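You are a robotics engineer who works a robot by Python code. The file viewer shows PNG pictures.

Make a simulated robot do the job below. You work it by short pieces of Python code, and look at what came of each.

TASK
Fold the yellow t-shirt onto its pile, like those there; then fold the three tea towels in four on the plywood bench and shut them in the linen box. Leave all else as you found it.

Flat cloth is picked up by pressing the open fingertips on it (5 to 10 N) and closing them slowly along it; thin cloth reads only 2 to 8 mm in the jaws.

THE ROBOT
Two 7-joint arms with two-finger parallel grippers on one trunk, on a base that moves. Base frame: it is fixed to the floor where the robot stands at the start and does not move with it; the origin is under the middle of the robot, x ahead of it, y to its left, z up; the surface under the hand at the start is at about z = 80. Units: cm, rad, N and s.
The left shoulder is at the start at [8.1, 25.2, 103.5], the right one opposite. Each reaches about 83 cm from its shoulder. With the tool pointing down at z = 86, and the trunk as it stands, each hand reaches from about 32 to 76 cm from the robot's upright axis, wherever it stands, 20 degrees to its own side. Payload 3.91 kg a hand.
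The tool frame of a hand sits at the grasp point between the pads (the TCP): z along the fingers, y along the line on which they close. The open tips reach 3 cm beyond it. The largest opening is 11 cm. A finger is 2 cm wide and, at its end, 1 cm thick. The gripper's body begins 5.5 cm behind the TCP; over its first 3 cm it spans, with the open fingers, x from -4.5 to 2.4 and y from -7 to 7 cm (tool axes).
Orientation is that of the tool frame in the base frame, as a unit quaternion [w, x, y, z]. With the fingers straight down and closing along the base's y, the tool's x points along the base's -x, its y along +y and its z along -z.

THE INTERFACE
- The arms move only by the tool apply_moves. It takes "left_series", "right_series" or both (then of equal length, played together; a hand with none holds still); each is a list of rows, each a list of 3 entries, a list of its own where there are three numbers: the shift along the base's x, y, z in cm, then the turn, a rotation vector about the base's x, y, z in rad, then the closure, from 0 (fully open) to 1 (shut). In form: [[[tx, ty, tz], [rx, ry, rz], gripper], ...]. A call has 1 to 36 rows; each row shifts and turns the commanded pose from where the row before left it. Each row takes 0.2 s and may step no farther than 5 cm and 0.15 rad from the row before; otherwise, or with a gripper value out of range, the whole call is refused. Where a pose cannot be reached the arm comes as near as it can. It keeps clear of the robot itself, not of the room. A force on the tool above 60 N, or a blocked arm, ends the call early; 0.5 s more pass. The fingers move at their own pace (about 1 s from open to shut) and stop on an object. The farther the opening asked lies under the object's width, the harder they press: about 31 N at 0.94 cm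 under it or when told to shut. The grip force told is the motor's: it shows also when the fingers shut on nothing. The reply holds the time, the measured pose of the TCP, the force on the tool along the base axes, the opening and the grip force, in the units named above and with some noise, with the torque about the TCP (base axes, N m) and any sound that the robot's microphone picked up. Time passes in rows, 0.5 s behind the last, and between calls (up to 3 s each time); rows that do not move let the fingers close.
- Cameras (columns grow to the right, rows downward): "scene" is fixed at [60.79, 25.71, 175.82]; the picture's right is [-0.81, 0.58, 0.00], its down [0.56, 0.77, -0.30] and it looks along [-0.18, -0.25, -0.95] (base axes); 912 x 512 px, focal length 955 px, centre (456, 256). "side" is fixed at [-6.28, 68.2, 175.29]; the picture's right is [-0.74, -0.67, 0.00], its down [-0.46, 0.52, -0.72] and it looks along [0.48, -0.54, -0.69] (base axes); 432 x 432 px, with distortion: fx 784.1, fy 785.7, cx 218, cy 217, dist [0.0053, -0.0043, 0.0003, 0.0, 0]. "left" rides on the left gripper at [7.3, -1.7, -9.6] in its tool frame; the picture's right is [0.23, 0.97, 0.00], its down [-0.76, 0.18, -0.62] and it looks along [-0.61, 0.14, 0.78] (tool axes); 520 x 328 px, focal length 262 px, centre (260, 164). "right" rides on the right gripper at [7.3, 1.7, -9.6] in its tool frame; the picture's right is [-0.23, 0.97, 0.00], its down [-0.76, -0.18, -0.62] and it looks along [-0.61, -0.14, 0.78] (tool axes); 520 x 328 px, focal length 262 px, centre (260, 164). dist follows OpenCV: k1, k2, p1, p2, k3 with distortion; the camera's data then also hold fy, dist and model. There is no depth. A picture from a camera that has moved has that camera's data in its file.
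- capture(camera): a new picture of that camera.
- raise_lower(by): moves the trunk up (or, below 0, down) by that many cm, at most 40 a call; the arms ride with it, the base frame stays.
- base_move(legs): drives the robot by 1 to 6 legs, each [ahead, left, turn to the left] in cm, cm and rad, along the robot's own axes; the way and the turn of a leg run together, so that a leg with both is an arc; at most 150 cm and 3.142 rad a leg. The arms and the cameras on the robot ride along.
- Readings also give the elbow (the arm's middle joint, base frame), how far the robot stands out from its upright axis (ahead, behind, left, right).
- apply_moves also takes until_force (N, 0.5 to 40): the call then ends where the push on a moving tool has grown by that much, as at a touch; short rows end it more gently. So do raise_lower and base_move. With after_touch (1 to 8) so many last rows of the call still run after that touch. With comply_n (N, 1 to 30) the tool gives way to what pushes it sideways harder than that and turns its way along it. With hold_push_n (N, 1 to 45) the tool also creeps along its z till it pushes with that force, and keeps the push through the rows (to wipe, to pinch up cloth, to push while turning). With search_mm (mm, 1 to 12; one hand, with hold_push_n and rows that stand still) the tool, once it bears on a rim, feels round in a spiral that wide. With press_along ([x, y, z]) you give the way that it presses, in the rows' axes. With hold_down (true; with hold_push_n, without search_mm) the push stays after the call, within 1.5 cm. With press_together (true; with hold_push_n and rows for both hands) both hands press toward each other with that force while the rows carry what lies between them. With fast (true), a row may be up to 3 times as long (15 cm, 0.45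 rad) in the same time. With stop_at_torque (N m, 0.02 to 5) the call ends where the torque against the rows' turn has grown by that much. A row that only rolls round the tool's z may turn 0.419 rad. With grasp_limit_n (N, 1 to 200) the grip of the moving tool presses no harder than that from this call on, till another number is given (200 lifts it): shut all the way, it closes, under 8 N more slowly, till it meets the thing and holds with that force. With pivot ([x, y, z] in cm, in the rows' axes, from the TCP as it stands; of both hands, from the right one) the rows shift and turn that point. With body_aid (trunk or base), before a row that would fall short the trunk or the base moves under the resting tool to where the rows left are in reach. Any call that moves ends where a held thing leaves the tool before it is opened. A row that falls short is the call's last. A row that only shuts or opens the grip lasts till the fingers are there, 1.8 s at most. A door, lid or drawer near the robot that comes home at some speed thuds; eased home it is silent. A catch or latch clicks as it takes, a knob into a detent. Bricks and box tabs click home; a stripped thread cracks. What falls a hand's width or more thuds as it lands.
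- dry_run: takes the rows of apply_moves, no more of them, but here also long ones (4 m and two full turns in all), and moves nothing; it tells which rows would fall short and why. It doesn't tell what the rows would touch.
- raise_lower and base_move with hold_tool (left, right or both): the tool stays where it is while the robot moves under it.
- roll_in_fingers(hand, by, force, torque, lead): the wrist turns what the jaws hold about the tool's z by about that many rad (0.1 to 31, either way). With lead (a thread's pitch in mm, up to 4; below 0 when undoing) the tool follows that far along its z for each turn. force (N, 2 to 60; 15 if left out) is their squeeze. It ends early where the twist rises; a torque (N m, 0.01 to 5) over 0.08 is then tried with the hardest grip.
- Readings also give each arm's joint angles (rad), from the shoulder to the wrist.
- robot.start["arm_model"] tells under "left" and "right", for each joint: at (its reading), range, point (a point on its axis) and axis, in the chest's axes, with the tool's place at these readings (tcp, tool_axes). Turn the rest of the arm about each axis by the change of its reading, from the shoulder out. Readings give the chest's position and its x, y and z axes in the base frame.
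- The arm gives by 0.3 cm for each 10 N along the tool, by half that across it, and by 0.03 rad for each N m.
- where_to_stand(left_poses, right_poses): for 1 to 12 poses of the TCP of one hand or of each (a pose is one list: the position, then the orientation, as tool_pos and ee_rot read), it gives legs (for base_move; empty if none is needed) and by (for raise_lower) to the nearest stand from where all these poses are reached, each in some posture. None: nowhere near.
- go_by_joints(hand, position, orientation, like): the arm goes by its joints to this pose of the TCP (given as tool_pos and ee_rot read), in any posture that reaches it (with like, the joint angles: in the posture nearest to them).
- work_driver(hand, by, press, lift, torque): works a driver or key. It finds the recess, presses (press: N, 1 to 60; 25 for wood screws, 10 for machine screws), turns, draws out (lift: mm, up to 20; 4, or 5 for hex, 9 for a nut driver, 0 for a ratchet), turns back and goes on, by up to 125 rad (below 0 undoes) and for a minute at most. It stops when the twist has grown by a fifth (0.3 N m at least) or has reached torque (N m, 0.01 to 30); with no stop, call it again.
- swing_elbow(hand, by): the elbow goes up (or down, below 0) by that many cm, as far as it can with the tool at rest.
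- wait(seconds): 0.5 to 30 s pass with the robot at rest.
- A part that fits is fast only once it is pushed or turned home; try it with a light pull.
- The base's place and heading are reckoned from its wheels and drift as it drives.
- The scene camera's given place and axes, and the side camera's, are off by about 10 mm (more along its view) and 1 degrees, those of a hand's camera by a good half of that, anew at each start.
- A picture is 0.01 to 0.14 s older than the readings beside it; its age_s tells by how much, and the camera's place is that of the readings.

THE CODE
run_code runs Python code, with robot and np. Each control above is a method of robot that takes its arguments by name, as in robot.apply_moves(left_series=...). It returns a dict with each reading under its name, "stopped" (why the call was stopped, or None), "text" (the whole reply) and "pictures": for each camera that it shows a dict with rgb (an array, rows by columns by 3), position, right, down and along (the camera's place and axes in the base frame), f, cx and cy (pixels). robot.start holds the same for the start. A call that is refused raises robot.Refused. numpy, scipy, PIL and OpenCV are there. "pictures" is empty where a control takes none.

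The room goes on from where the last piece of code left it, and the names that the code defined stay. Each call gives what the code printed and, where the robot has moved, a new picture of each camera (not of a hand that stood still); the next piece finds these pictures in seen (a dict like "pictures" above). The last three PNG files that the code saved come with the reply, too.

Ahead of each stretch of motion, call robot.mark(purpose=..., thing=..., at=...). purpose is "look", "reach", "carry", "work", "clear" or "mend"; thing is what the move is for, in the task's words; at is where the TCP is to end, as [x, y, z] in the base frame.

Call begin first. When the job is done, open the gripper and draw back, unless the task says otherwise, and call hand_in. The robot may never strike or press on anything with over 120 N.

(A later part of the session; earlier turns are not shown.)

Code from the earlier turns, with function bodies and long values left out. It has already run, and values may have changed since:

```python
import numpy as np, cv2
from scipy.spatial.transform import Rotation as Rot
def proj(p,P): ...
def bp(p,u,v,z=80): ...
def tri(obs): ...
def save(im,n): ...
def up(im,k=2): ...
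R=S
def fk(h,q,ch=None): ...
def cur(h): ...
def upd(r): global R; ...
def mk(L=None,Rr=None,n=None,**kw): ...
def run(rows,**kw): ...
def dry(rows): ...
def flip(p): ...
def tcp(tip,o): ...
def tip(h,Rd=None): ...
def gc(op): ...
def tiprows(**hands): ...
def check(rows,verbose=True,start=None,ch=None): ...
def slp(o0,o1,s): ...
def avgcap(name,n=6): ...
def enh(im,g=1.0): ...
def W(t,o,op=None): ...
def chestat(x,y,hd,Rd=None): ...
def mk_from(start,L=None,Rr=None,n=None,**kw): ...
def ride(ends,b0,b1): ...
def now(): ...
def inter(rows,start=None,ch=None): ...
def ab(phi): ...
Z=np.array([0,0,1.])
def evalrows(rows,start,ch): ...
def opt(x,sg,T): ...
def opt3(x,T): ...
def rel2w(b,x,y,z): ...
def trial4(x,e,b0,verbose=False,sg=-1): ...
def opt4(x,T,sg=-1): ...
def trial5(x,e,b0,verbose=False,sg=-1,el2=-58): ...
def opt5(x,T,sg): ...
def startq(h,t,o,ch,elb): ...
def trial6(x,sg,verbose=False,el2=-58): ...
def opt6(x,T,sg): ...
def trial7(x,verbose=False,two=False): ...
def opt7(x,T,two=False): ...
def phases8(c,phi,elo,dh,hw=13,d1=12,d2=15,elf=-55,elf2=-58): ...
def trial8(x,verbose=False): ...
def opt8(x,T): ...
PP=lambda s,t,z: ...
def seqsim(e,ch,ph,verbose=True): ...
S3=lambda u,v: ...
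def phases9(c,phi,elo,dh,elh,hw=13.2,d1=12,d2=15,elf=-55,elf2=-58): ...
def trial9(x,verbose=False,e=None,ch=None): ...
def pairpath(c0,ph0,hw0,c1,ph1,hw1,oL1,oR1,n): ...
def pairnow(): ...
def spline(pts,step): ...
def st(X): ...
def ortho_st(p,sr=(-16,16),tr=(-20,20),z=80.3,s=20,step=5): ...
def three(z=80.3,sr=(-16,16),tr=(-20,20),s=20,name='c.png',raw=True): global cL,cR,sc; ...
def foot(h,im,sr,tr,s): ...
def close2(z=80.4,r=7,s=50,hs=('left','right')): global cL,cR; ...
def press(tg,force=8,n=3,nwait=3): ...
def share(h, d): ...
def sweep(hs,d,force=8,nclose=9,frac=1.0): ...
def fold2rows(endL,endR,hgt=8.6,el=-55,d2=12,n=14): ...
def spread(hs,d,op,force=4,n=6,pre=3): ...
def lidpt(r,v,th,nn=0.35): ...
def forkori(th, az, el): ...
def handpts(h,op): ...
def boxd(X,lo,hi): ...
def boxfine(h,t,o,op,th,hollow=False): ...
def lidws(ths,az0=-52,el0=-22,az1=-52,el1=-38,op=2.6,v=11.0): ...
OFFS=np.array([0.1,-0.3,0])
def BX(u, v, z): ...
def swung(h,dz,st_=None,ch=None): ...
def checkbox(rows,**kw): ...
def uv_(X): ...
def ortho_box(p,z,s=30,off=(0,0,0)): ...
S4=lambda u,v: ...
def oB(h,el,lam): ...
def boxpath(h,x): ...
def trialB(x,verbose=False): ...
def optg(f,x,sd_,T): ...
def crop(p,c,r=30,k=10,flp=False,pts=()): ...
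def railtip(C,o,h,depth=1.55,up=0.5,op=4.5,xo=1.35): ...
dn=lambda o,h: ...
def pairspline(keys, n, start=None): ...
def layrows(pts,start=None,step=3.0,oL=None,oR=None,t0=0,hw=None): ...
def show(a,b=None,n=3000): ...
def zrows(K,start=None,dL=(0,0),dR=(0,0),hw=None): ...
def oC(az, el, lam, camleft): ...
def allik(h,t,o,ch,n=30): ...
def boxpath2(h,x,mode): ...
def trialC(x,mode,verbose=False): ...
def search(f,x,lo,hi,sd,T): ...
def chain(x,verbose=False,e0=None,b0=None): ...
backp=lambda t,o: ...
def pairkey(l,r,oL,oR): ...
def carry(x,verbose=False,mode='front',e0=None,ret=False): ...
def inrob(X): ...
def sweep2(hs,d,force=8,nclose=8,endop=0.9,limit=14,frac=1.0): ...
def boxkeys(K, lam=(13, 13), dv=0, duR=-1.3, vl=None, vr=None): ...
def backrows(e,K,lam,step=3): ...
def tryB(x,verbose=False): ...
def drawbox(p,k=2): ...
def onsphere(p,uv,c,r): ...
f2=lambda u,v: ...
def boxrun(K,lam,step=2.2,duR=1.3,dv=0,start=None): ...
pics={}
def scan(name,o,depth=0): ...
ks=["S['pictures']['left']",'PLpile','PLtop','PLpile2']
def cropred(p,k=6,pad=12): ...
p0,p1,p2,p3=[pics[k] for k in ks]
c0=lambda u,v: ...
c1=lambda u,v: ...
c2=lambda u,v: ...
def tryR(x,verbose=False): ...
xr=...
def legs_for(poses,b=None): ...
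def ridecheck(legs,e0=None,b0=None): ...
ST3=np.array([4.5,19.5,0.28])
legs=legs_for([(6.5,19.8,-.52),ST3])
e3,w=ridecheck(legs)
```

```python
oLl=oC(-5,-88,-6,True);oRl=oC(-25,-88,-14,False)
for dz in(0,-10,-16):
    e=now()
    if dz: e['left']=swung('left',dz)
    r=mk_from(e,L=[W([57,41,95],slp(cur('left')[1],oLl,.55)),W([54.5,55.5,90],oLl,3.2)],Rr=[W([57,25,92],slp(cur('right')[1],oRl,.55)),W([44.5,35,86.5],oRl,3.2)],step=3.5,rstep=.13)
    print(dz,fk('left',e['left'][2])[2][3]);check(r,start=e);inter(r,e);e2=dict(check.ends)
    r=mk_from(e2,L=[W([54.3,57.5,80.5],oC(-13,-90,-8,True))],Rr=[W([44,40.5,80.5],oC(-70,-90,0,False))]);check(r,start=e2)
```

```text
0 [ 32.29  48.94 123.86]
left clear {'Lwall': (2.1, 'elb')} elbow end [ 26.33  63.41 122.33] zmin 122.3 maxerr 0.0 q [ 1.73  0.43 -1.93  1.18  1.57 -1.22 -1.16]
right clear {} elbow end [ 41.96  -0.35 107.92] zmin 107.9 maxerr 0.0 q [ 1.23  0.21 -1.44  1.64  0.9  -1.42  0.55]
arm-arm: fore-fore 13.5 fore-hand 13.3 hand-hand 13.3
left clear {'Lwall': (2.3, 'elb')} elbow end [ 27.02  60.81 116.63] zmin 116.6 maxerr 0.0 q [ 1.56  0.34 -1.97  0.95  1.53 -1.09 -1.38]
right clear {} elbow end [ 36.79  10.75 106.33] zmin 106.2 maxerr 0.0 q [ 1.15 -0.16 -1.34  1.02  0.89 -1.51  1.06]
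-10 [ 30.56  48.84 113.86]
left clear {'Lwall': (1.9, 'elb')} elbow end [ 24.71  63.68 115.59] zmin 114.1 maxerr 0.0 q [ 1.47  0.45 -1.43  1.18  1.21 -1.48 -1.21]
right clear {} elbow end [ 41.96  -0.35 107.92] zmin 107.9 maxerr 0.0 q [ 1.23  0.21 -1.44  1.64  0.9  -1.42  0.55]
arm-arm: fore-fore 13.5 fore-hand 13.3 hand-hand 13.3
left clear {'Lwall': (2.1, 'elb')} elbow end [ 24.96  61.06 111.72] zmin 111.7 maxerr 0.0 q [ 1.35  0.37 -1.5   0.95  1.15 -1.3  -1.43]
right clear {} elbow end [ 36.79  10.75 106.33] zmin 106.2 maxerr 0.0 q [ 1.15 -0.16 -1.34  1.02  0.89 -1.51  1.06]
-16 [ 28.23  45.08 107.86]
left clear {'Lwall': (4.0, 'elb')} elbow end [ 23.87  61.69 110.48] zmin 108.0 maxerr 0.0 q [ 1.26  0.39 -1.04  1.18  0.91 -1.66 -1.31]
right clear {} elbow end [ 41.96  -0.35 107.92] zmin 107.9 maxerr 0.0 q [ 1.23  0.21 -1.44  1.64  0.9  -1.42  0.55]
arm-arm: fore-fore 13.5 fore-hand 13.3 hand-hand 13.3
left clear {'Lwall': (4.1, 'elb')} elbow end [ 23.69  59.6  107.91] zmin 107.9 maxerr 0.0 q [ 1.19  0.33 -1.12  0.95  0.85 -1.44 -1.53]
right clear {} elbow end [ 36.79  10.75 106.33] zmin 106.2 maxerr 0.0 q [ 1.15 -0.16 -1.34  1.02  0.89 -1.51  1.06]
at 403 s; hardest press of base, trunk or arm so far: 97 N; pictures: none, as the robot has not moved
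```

```python
rows=mk(L=[W([58,41,94],slp(cur('left')[1],oLl,.55)),W([55.3,55.5,89],oLl,3.2)],Rr=[W([57,24,92],slp(cur('right')[1],oRl,.55)),W([44.5,35,86.5],oRl,3.2)],step=3.5,rstep=.13)
w=check(rows);inter(rows)
if w>1.8 and dry(rows):
    run(rows);print(R['stopped'],tip('left'),tip('right'),R['left_elbow'],R['left_force'])
    cR=avgcap('right',8);cL=avgcap('left',6);sd=avgcap('side',5);RL1,RR1=cL,cR
    save(up(enh(flip(cL)),3),'a.png');save(up(enh(flip(cR)),3),'b.png')
```

```text
left clear {'Lwall': (3.0, 'elb')} elbow end [ 26.87  62.52 121.49] zmin 121.5 maxerr 0.0 q [ 1.71  0.39 -1.93  1.12  1.57 -1.21 -1.19]
right clear {} elbow end [ 41.97  -0.35 107.94] zmin 107.9 maxerr 0.0 q [ 1.23  0.21 -1.44  1.64  0.9  -1.42  0.55]
arm-arm: fore-fore 13.6 fore-hand 13.4 hand-hand 13.4
14 rows: every row is in reach
None [55.28 55.54 88.99] [44.45 34.98 86.33] [26.91, 62.48, 121.38] [0.0, 0.2, 0.0]
at 407 s; hardest press of base, trunk or arm so far: 97 N; pictures: scene, right, left, side, a.png, b.png
```

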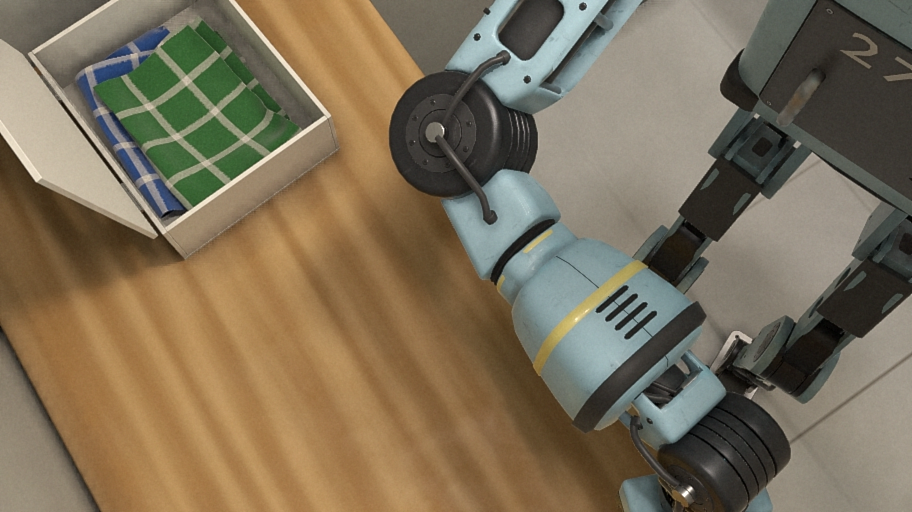

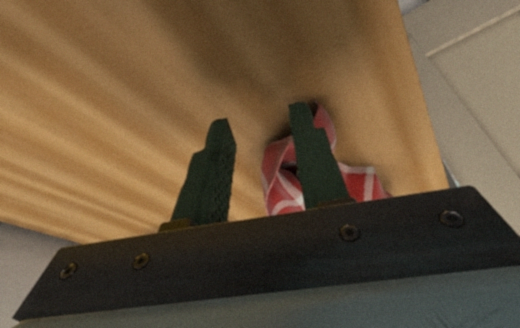

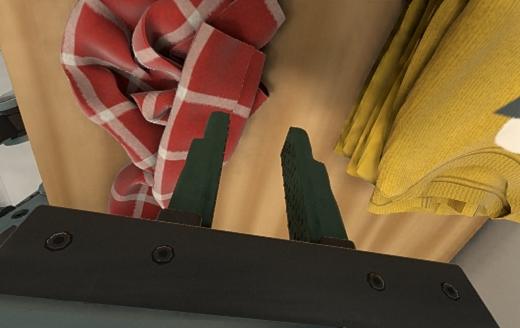

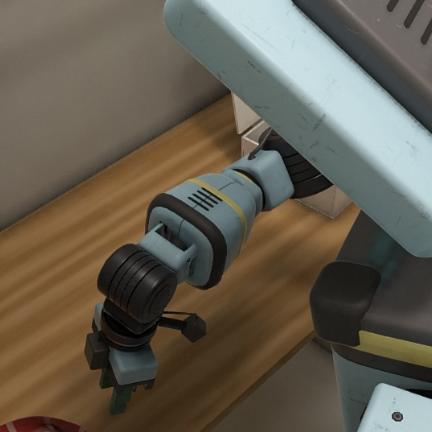

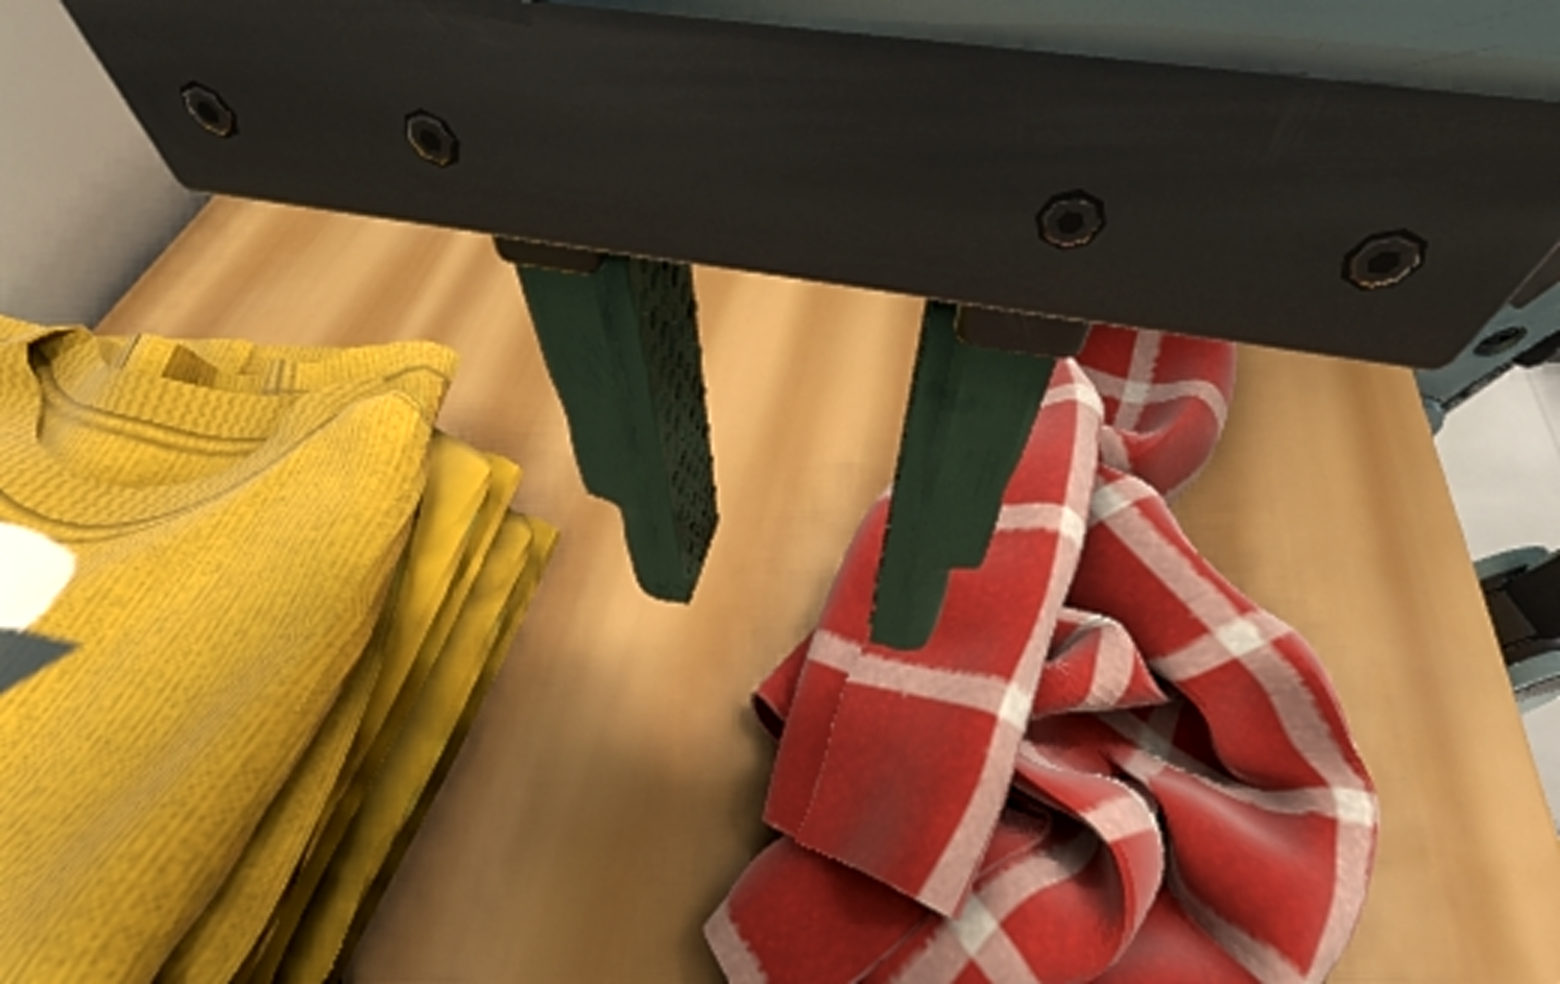

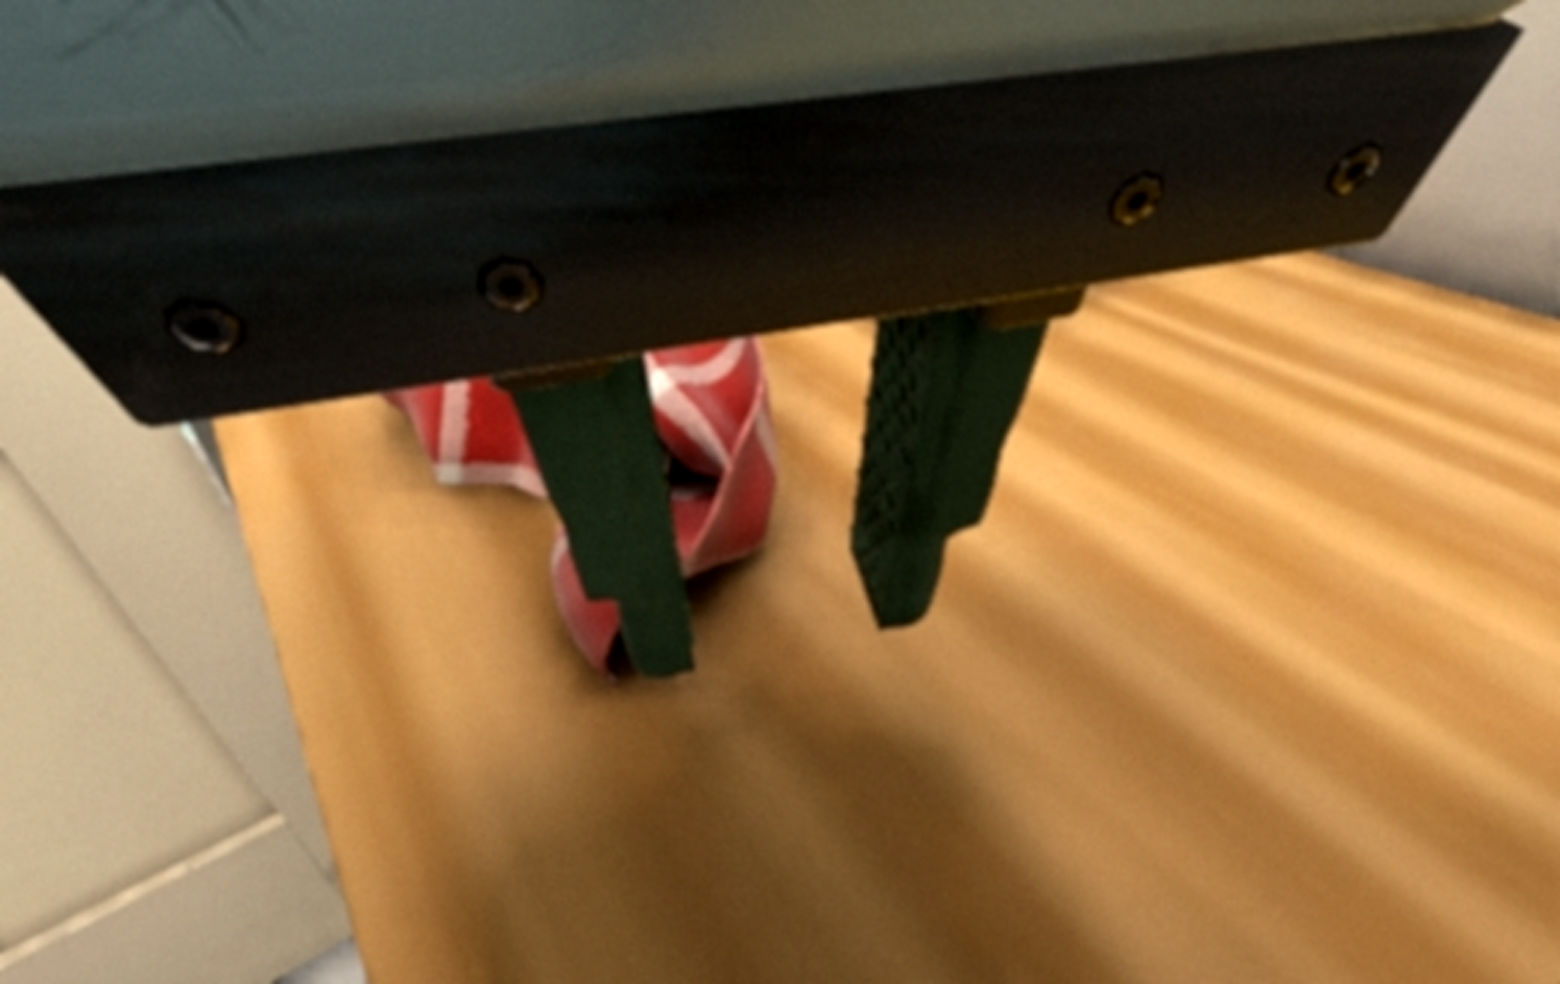

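```python
cR=avgcap('right',14);cL=avgcap('left',8);sd=avgcap('side',8);RL1,RR1=cL,cR
save(up(enh(flip(cR)[105:240,160:280]),9),'a.png');save(up(enh(flip(cL)[190:328,225:400]),8),'b.png');save(up(enh(sd['rgb'][390:432,0:140]),9),'c.png')
for nm,P in(('C11',[55.22,58.42,81.91]),('tip',[42.85,39.65,81])): print(nm,proj(cL,P)[0],proj(cR,P)[0],proj(sd,P)[0])
```

```text
C11 [257.34  54.03] [302.52 230.87] [-79.65 486.97]
tip [118.81 220.89] [313.57  99.59] [ 96.8  449.16]
at 407 s; hardest press of base, trunk or arm so far: 97 N; pictures: a.png, b.png, c.png
```

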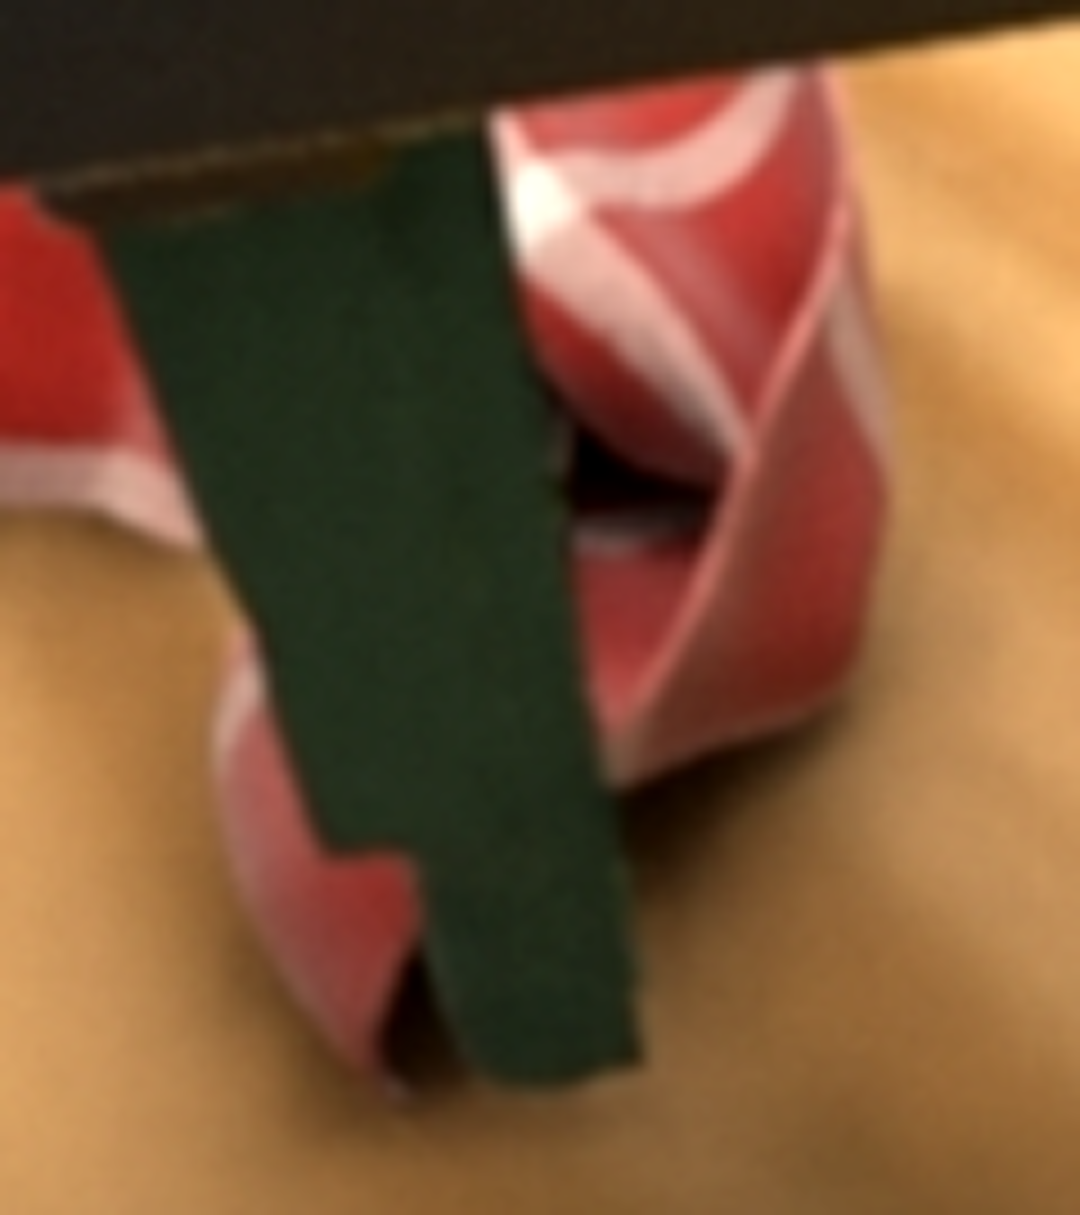

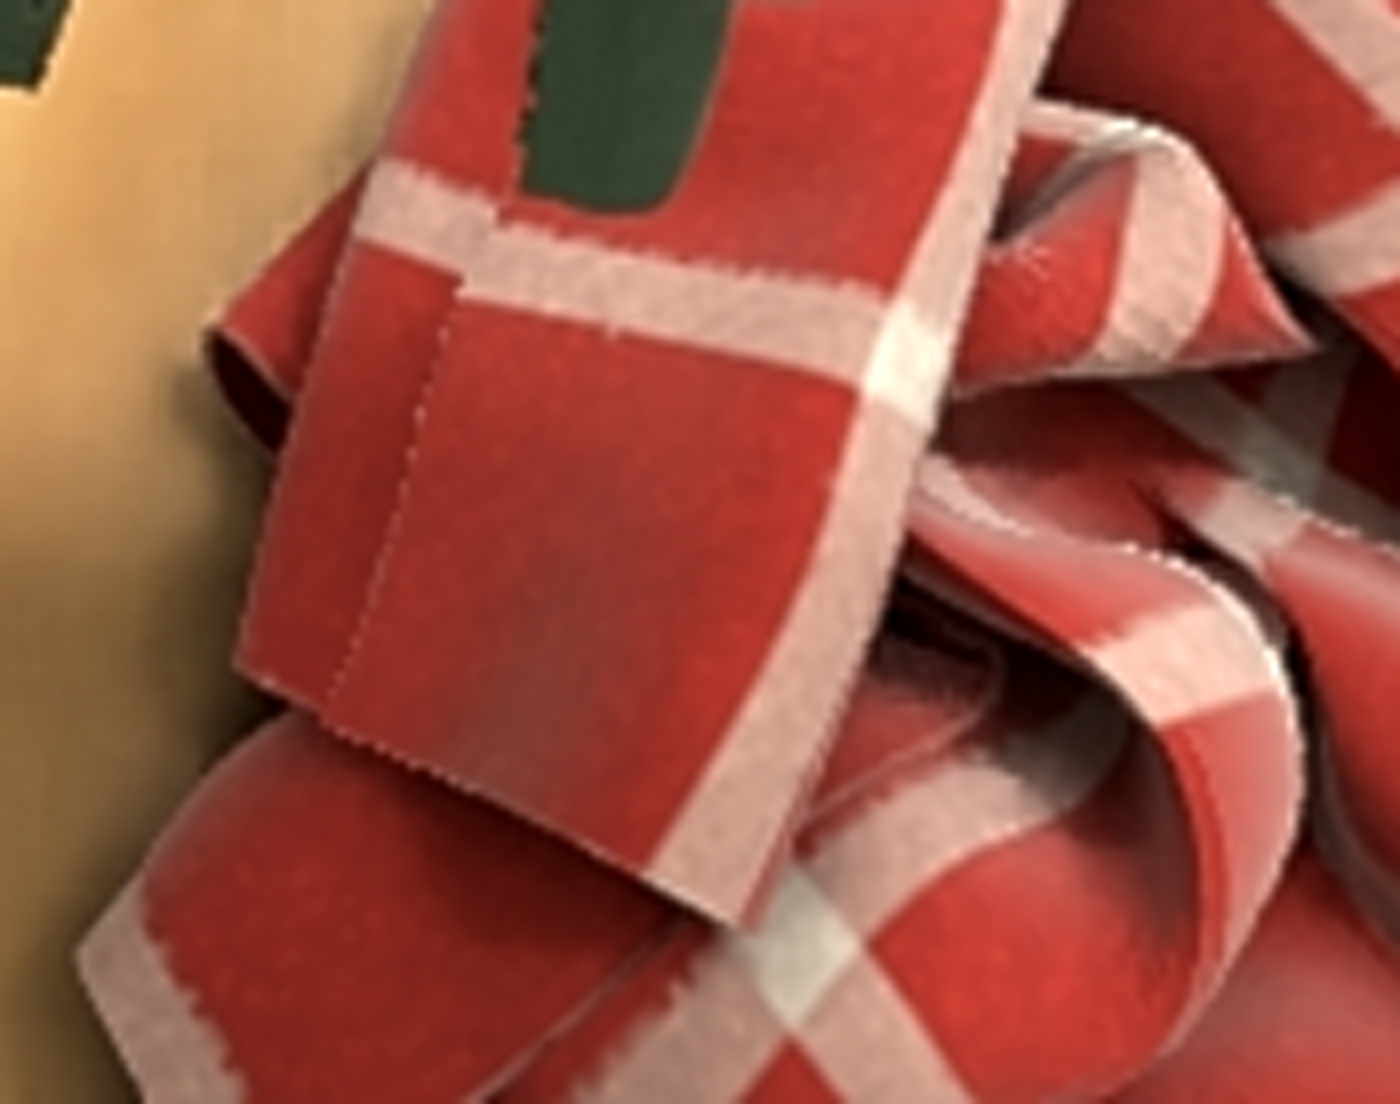

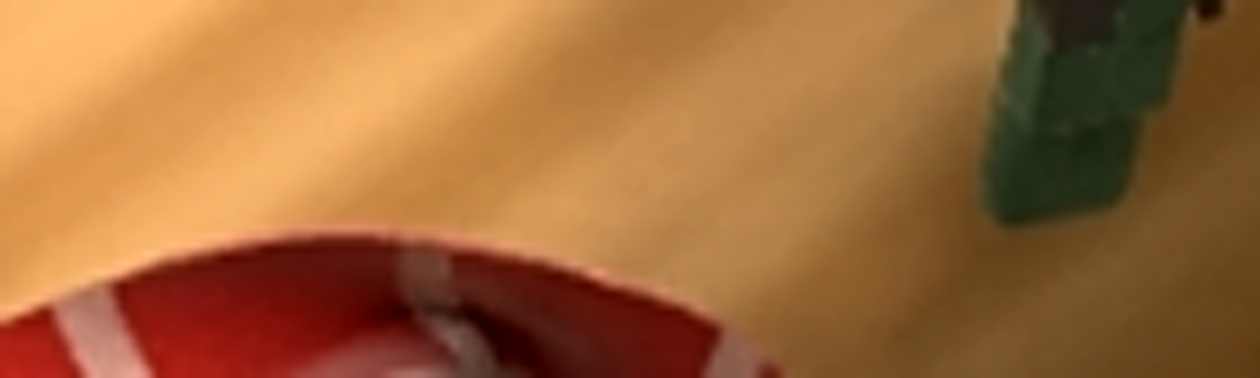

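```python
cr=lambda u,v:(RR1,519-(160+(u-4)/9),327-(105+(v-4)/9));cl=lambda u,v:(RL1,519-(225+(u-3.5)/8),327-(190+(v-3.5)/8))
cs=lambda u,v:(sd,(u-4)/9,390+(v-4)/9)
print('tip',tri([c0(155,68),cr(388,1088)]))
print('C11',tri([c1(250,1110),c2(264,332),cl(325,725)]),'fold2',tri([c1(170,1112),c2(380,372),cl(237,662)]),'Bf',tri([c0(1092,1048),c1(460,1222),cl(742,922)]))
def curve(f,pts,n=12):
    pts=np.array(pts,float);out=[]
    for a,b in zip(pts[:-1],pts[1:]): out+=[f(*(a+(b-a)*i/n)) for i in range(n)]
    return out
hemR=curve(cr,[(388,1088),(384,1040),(396,985),(425,910),(470,850),(540,790),(620,735),(680,640),(730,500),(790,340),(840,210),(835,120)])
hem0=[(155,68),(148,110),(135,160),(118,210),(105,260),(99,310),(103,370),(120,430),(145,500),(170,580),(200,670),(280,790),(378,878)]
for uv in hem0:
    best=min((tri([c0(*uv),o]) for o in hemR),key=lambda r:r[1][0]);print(uv,np.round(best[0],2),best[1])
sc_=[(60,300),(150,255),(260,235),(420,238),(560,258),(680,305),(740,340),(775,375)]
hemS=curve(cs,sc_)
for uv in hem0[3:]:
    best=min((tri([c0(*uv),o]) for o in hemS),key=lambda r:r[1][0]);print('side',uv,np.round(best[0],2),best[1])
```

```text
tip (array([42.77, 39.67, 81.32]), [0.08, 0.08])
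C11 (array([55.03, 58.63, 81.61]), [0.12, 0.24, 0.22]) fold2 (array([56.17, 58.27, 81.32]), [0.33, 0.22, 0.35]) Bf (array([52.52, 59.91, 84.73]), [0.68, 0.36, 0.98])
(155, 68) [42.75 39.54 82.18] [0.0, 0.0]
(148, 110) [43.14 39.47 83.12] [0.0, 0.0]
(135, 160) [43.67 39.39 83.72] [0.0, 0.0]
(118, 210) [44.24 39.3  84.04] [0.01, 0.01]
(105, 260) [44.85 39.28 84.18] [0.0, 0.0]
(99, 310) [45.4  39.34 84.48] [0.01, 0.01]
(103, 370) [46.02 39.52 85.  ] [0.0, 0.0]
(120, 430) [46.63 39.9  85.43] [0.01, 0.01]
(145, 500) [47.39 40.49 85.57] [0.01, 0.01]
(170, 580) [48.26 41.05 86.05] [0.01, 0.01]
(200, 670) [49.21 41.75 86.58] [0.0, 0.0]
(280, 790) [50.91 43.78 85.82] [0.19, 0.19]
(378, 878) [52.91 46.51 84.03] [0.2, 0.2]
side (118, 210) [44.52 39.52 83.45] [0.22, 0.22]
side (105, 260) [45.12 39.45 82.84] [0.0, 0.0]
side (99, 310) [45.72 39.52 83.13] [0.01, 0.01]
side (103, 370) [46.43 39.76 83.38] [0.0, 0.0]
side (120, 430) [47.05 40.15 83.79] [0.02, 0.02]
side (145, 500) [47.79 40.71 84.39] [0.02, 0.02]
side (170, 580) [48.79 41.38 84.51] [0.01, 0.01]
side (200, 670) [50.01 42.24 84.54] [0.02, 0.02]
side (280, 790) [51.46 43.97 85.  ] [0.01, 0.01]
side (378, 878) [52.77 46.18 84.66] [0.01, 0.01]
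at 407 s; hardest press of base, trunk or arm so far: 97 N; pictures: none, as the robot has not moved
```

```python
def oU(az,el,roll=0):
    # fingers along (az,el); camera on top, closing axis level; roll about the fingers
    a,e=np.radians(az),np.radians(el);z=np.array([np.cos(e)*np.cos(a),np.cos(e)*np.sin(a),np.sin(e)]);x=np.array([-np.sin(e)*np.cos(a),-np.sin(e)*np.sin(a),np.cos(e)])
    return Rot.from_matrix(np.stack([x,np.cross(z,x),z],1))*Rot.from_euler('z',roll,degrees=True)
P2=np.array([42.8,39.6,81.45])
for az in(72,62):
  for el in(-32,):
    o=oU(az,el);zt=o.as_matrix()[:,2];tg=P2+ab(az)[0]*1.25
    rows=mk(Rr=[W([42.5,34.5,87.5],slp(cur('right')[1],o,.5),3),W(tg-3.6*zt,o,2.8)],step=3,rstep=.14)
    print(az,el,len(rows['right_series']),round((o*cur('right')[1].inv()).magnitude(),2));check(rows);inter(rows);e={**now(),**check.ends}
    r2=mk_from(e,Rr=[W(tg,o)]);check(r2,start=e);dry({'right_series':rows['right_series']+r2['right_series']})
```

```text
72 -32 26 3.05
right clear {'bench': (4.0, 'body')} elbow end [16.81 -3.35 91.25] zmin 91.2 maxerr 0.0 q [ 0.24  0.05 -0.59  1.78  0.49 -0.86  2.65]
arm-arm: fore-fore 26.3 fore-hand 26.2 hand-hand 24.7
right clear {'bench': (2.1, 'body')} elbow end [17.97 -0.87 91.57] zmin 91.4 maxerr 0.0 q [ 0.29 -0.01 -0.61  1.63  0.48 -0.79  2.62]
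28 rows: every row is in reach
62 -32 26 3.09
right clear {'bench': (4.0, 'body')} elbow end [ 44.4    6.6  119.59] zmin 107.9 maxerr 0.0 q [ 1.7  -0.01 -2.53  1.82 -0.26 -0.97 -0.83]
arm-arm: fore-fore 26.3 fore-hand 26.2 hand-hand 24.8
right clear {'bench': (2.1, 'body')} elbow end [ 43.49   8.13 117.91] zmin 117.9 maxerr 0.0 q [ 1.64 -0.06 -2.52  1.66 -0.26 -0.89 -0.81]
28 rows: every row is in reach
at 407 s; hardest press of base, trunk or arm so far: 97 N; pictures: scene, side
```

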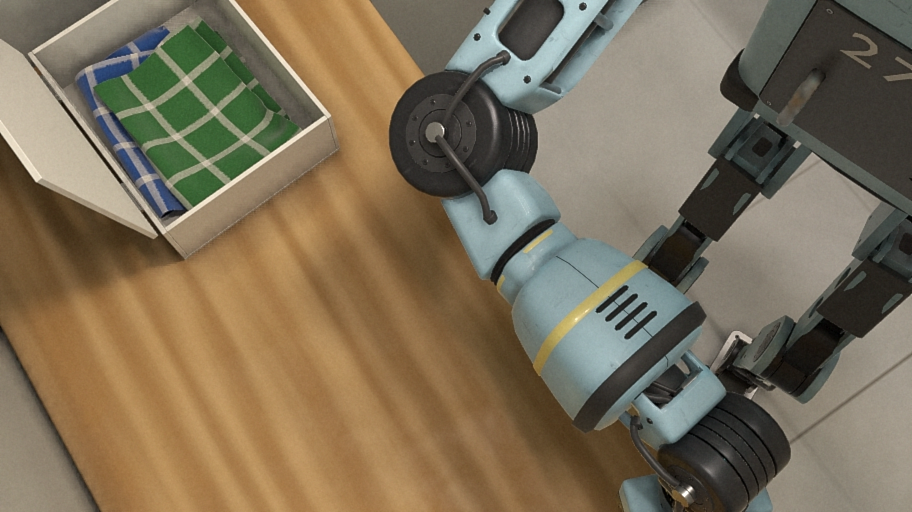

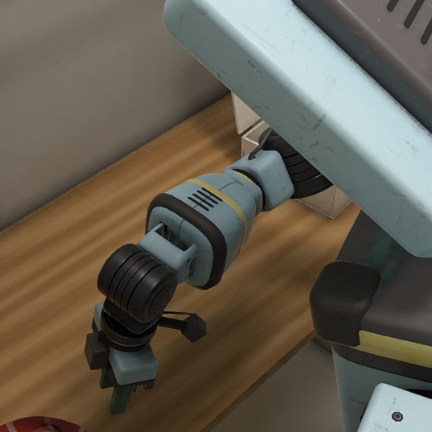

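```python
o=oU(70,-43,180);zt=o.as_matrix()[:,2];tg=np.array([42.8,39.6,81.3])+ab(70)[0]*1.1
rows=mk(Rr=[W(tg-3.0*zt,o,2.8)],step=2,rstep=.11)
print(len(rows['right_series']),round((o*cur('right')[1].inv()).magnitude(),2));w=check(rows);inter(rows);e={**now(),**check.ends}
r2=mk_from(e,Rr=[W(tg,o)]);check(r2,start=e)
if w>1.5 and dry({'right_series':rows['right_series']+r2['right_series']}):
    robot.mark(purpose='reach',thing='red tea towel',at=list(map(float,tcp(tg,o))))
    run(rows);print(R['stopped'],tip('right'),R['right_elbow'])
    cR=avgcap('right',10);RR2=cR;save(up(enh(cR['rgb']),3),'b.png')
    save(crop(cR,proj(cR,P2+[1,0,1])[0],r=60,k=9,pts=[[42.77,39.67,81.32],[43.14,39.47,83.12],[43.67,39.39,83.72],[44.85,39.28,84.18]])[0],'a.png')
```

```text
7 0.59
right clear {'bench': (4.7, 'cam')} elbow end [ 37.2   -7.27 101.3 ] zmin 101.3 maxerr 0.0 q [ 0.95  0.37 -1.44  1.78  0.36 -0.82  0.6 ]
arm-arm: fore-fore 27.3 fore-hand 27.2 hand-hand 24.9
right clear {'bench': (2.6, 'cam')} elbow end [ 36.85  -5.01 100.79] zmin 100.8 maxerr 0.0 q [ 0.95  0.3  -1.45  1.65  0.36 -0.76  0.59]
8 rows: every row is in reach
None [42.48 38.61 83.41] [37.2, -7.3, 101.29]
at 409 s; hardest press of base, trunk or arm so far: 97 N; pictures: scene, right, side, b.png, a.png
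```

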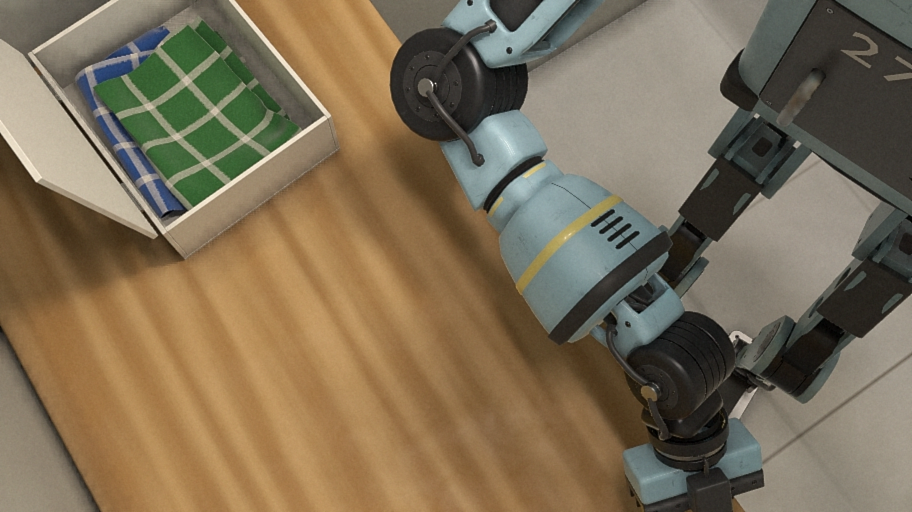

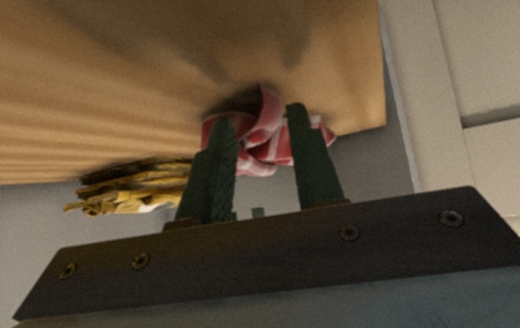

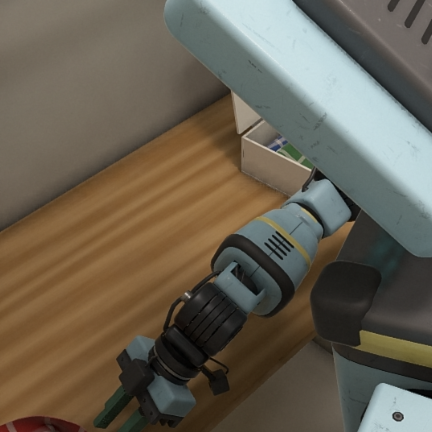

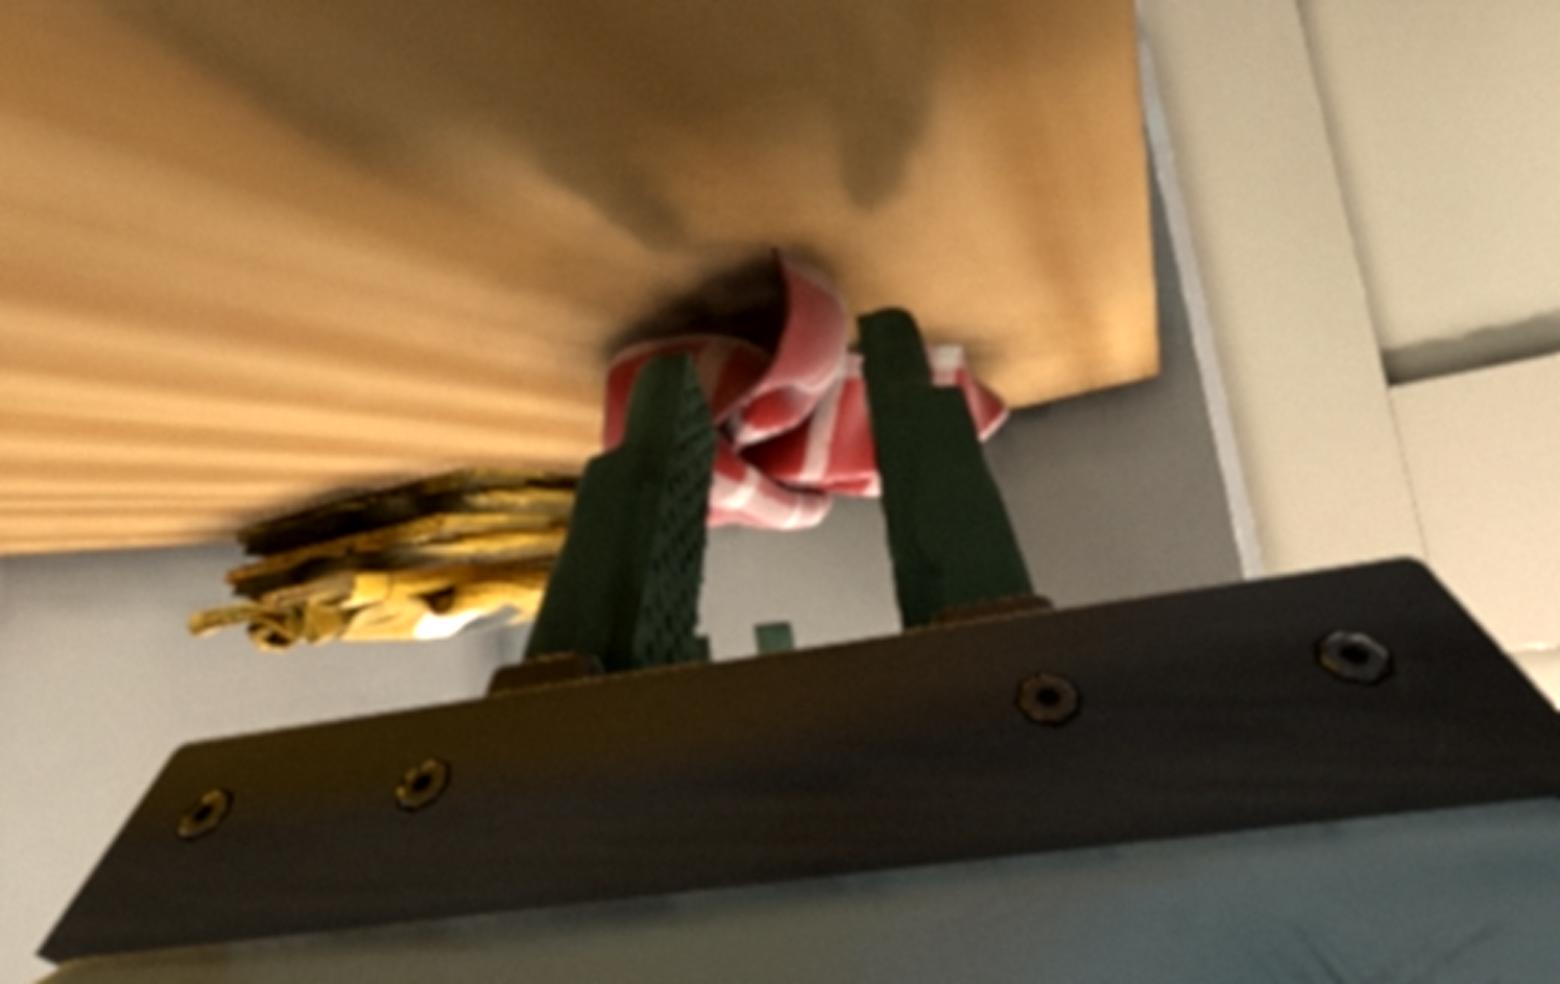

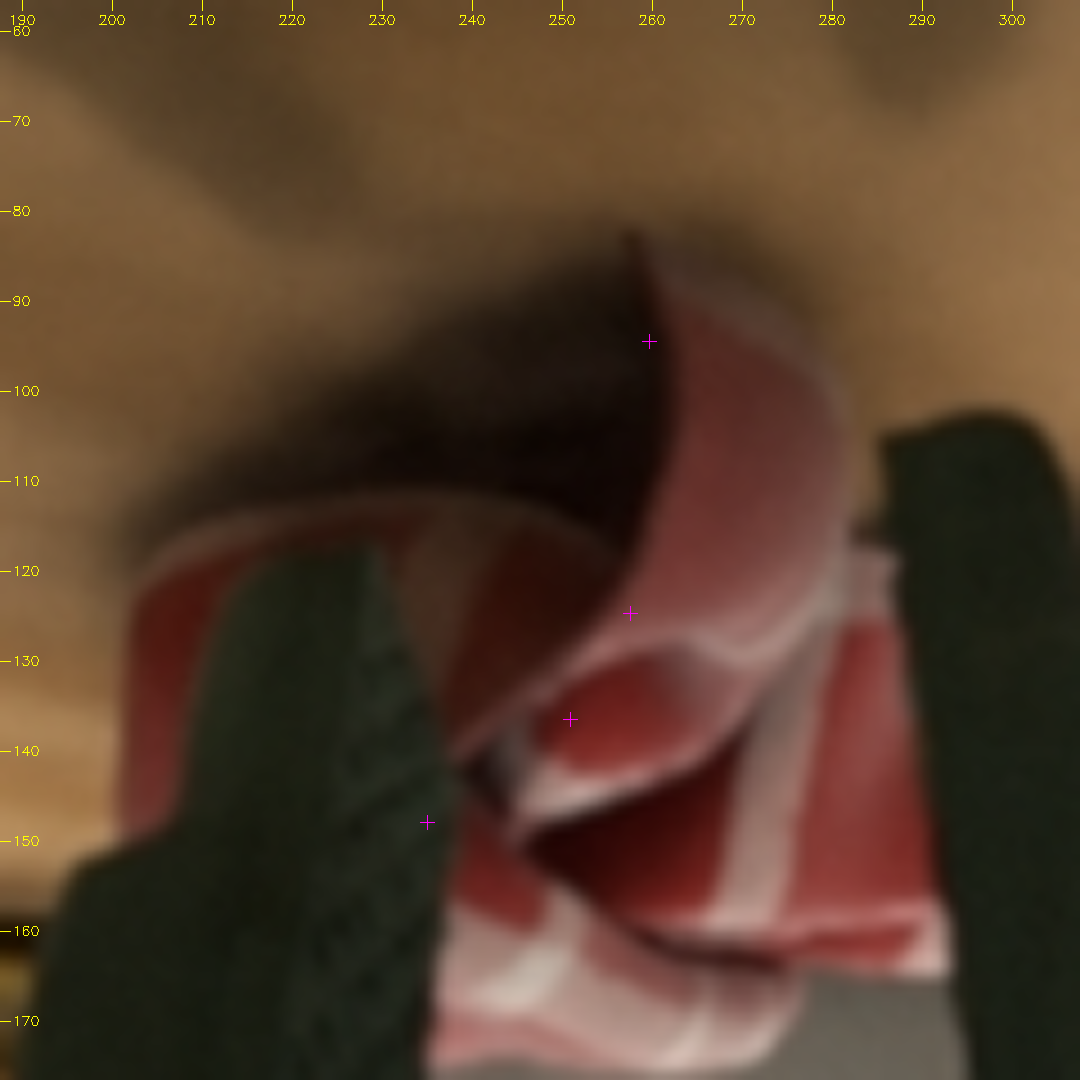

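```python
print(bp(RR2,257.5,82,80.45),tri([(RR2,257.5,82),cr(402,1097)]),tri([(RR2,262,105),c0(155,68)]))
hem2=curve(lambda u,v:(RR2,u,v),[(257.5,82),(260.5,90),(262.3,100),(261.5,110),(258.5,119),(253,127),(246,133.5),(238,140)])
for uv in hem0[:6]:
    best=min((tri([c0(*uv),o_]) for o_ in hem2),key=lambda r:r[1][0]);print(uv,np.round(best[0],2),best[1],np.round(o.inv().apply(best[0]-tg),2))
```

```text
[42.87 39.86 80.45] (array([43.08, 40.39, 80.23]), [0.05, 0.05]) (array([42.74, 39.58, 82.02]), [0.04, 0.04])
(155, 68) [42.75 39.53 82.27] [0.0, 0.0] [ 0.1   0.03 -1.53]
(148, 110) [43.16 39.51 82.89] [0.01, 0.01] [-0.44 -0.37 -1.86]
(135, 160) [43.73 39.44 83.32] [0.0, 0.0] [-0.84 -0.93 -2.06]
(118, 210) [44.32 39.35 83.63] [0.0, 0.0] [-1.14 -1.51 -2.18]
(105, 260) [44.79 39.43 83.69] [0.18, 0.18] [-1.35 -1.93 -2.05]
(99, 310) [45.22 39.65 83.64] [0.43, 0.43] [-1.56 -2.26 -1.76]
at 409 s; hardest press of base, trunk or arm so far: 97 N; pictures: none, as the robot has not moved
```

```python
h_=ab(70)[0];yt=o.as_matrix()[:,1];tg2=tg+yt*0.15-Z*0.03
ws=[(tg2-2.0*h_+Z*1.1,o,gc(2.7)),(tg2-1.3*h_+Z*0.3,o,gc(2.7)),(tg2-0.5*h_+Z*0.05,o,gc(2.7)),(tg2,o,gc(2.7)),(tg2,o,gc(2.7)),(tg2,o,gc(2.0)),(tg2,o,gc(1.3)),(tg2,o,1),(tg2,o,1)]
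rows=tiprows(right=ws);w=check(rows)
if dry(rows):
    run(rows,grasp_limit_n=20);print(R['stopped'],tip('right'),R['right_opening'],R['right_grasp_force'],R['right_force'])
    cR=avgcap('right',8);cL=avgcap('left',4);save(up(enh(flip(cR)[130:280,190:340]),7),'a.png')
```

```text
right clear {'bench': (2.6, 'cam')} elbow end [ 36.79  -4.96 100.77] zmin 100.7 maxerr 0.0 q [ 0.95  0.3  -1.45  1.65  0.36 -0.76  0.59]
9 rows: every row is in reach
None [42.94 40.71 81.31] 0.19 18.9 [0.0, 0.4, -0.2]
at 412 s; hardest press of base, trunk or arm so far: 97 N; pictures: scene, right, side, a.png
```

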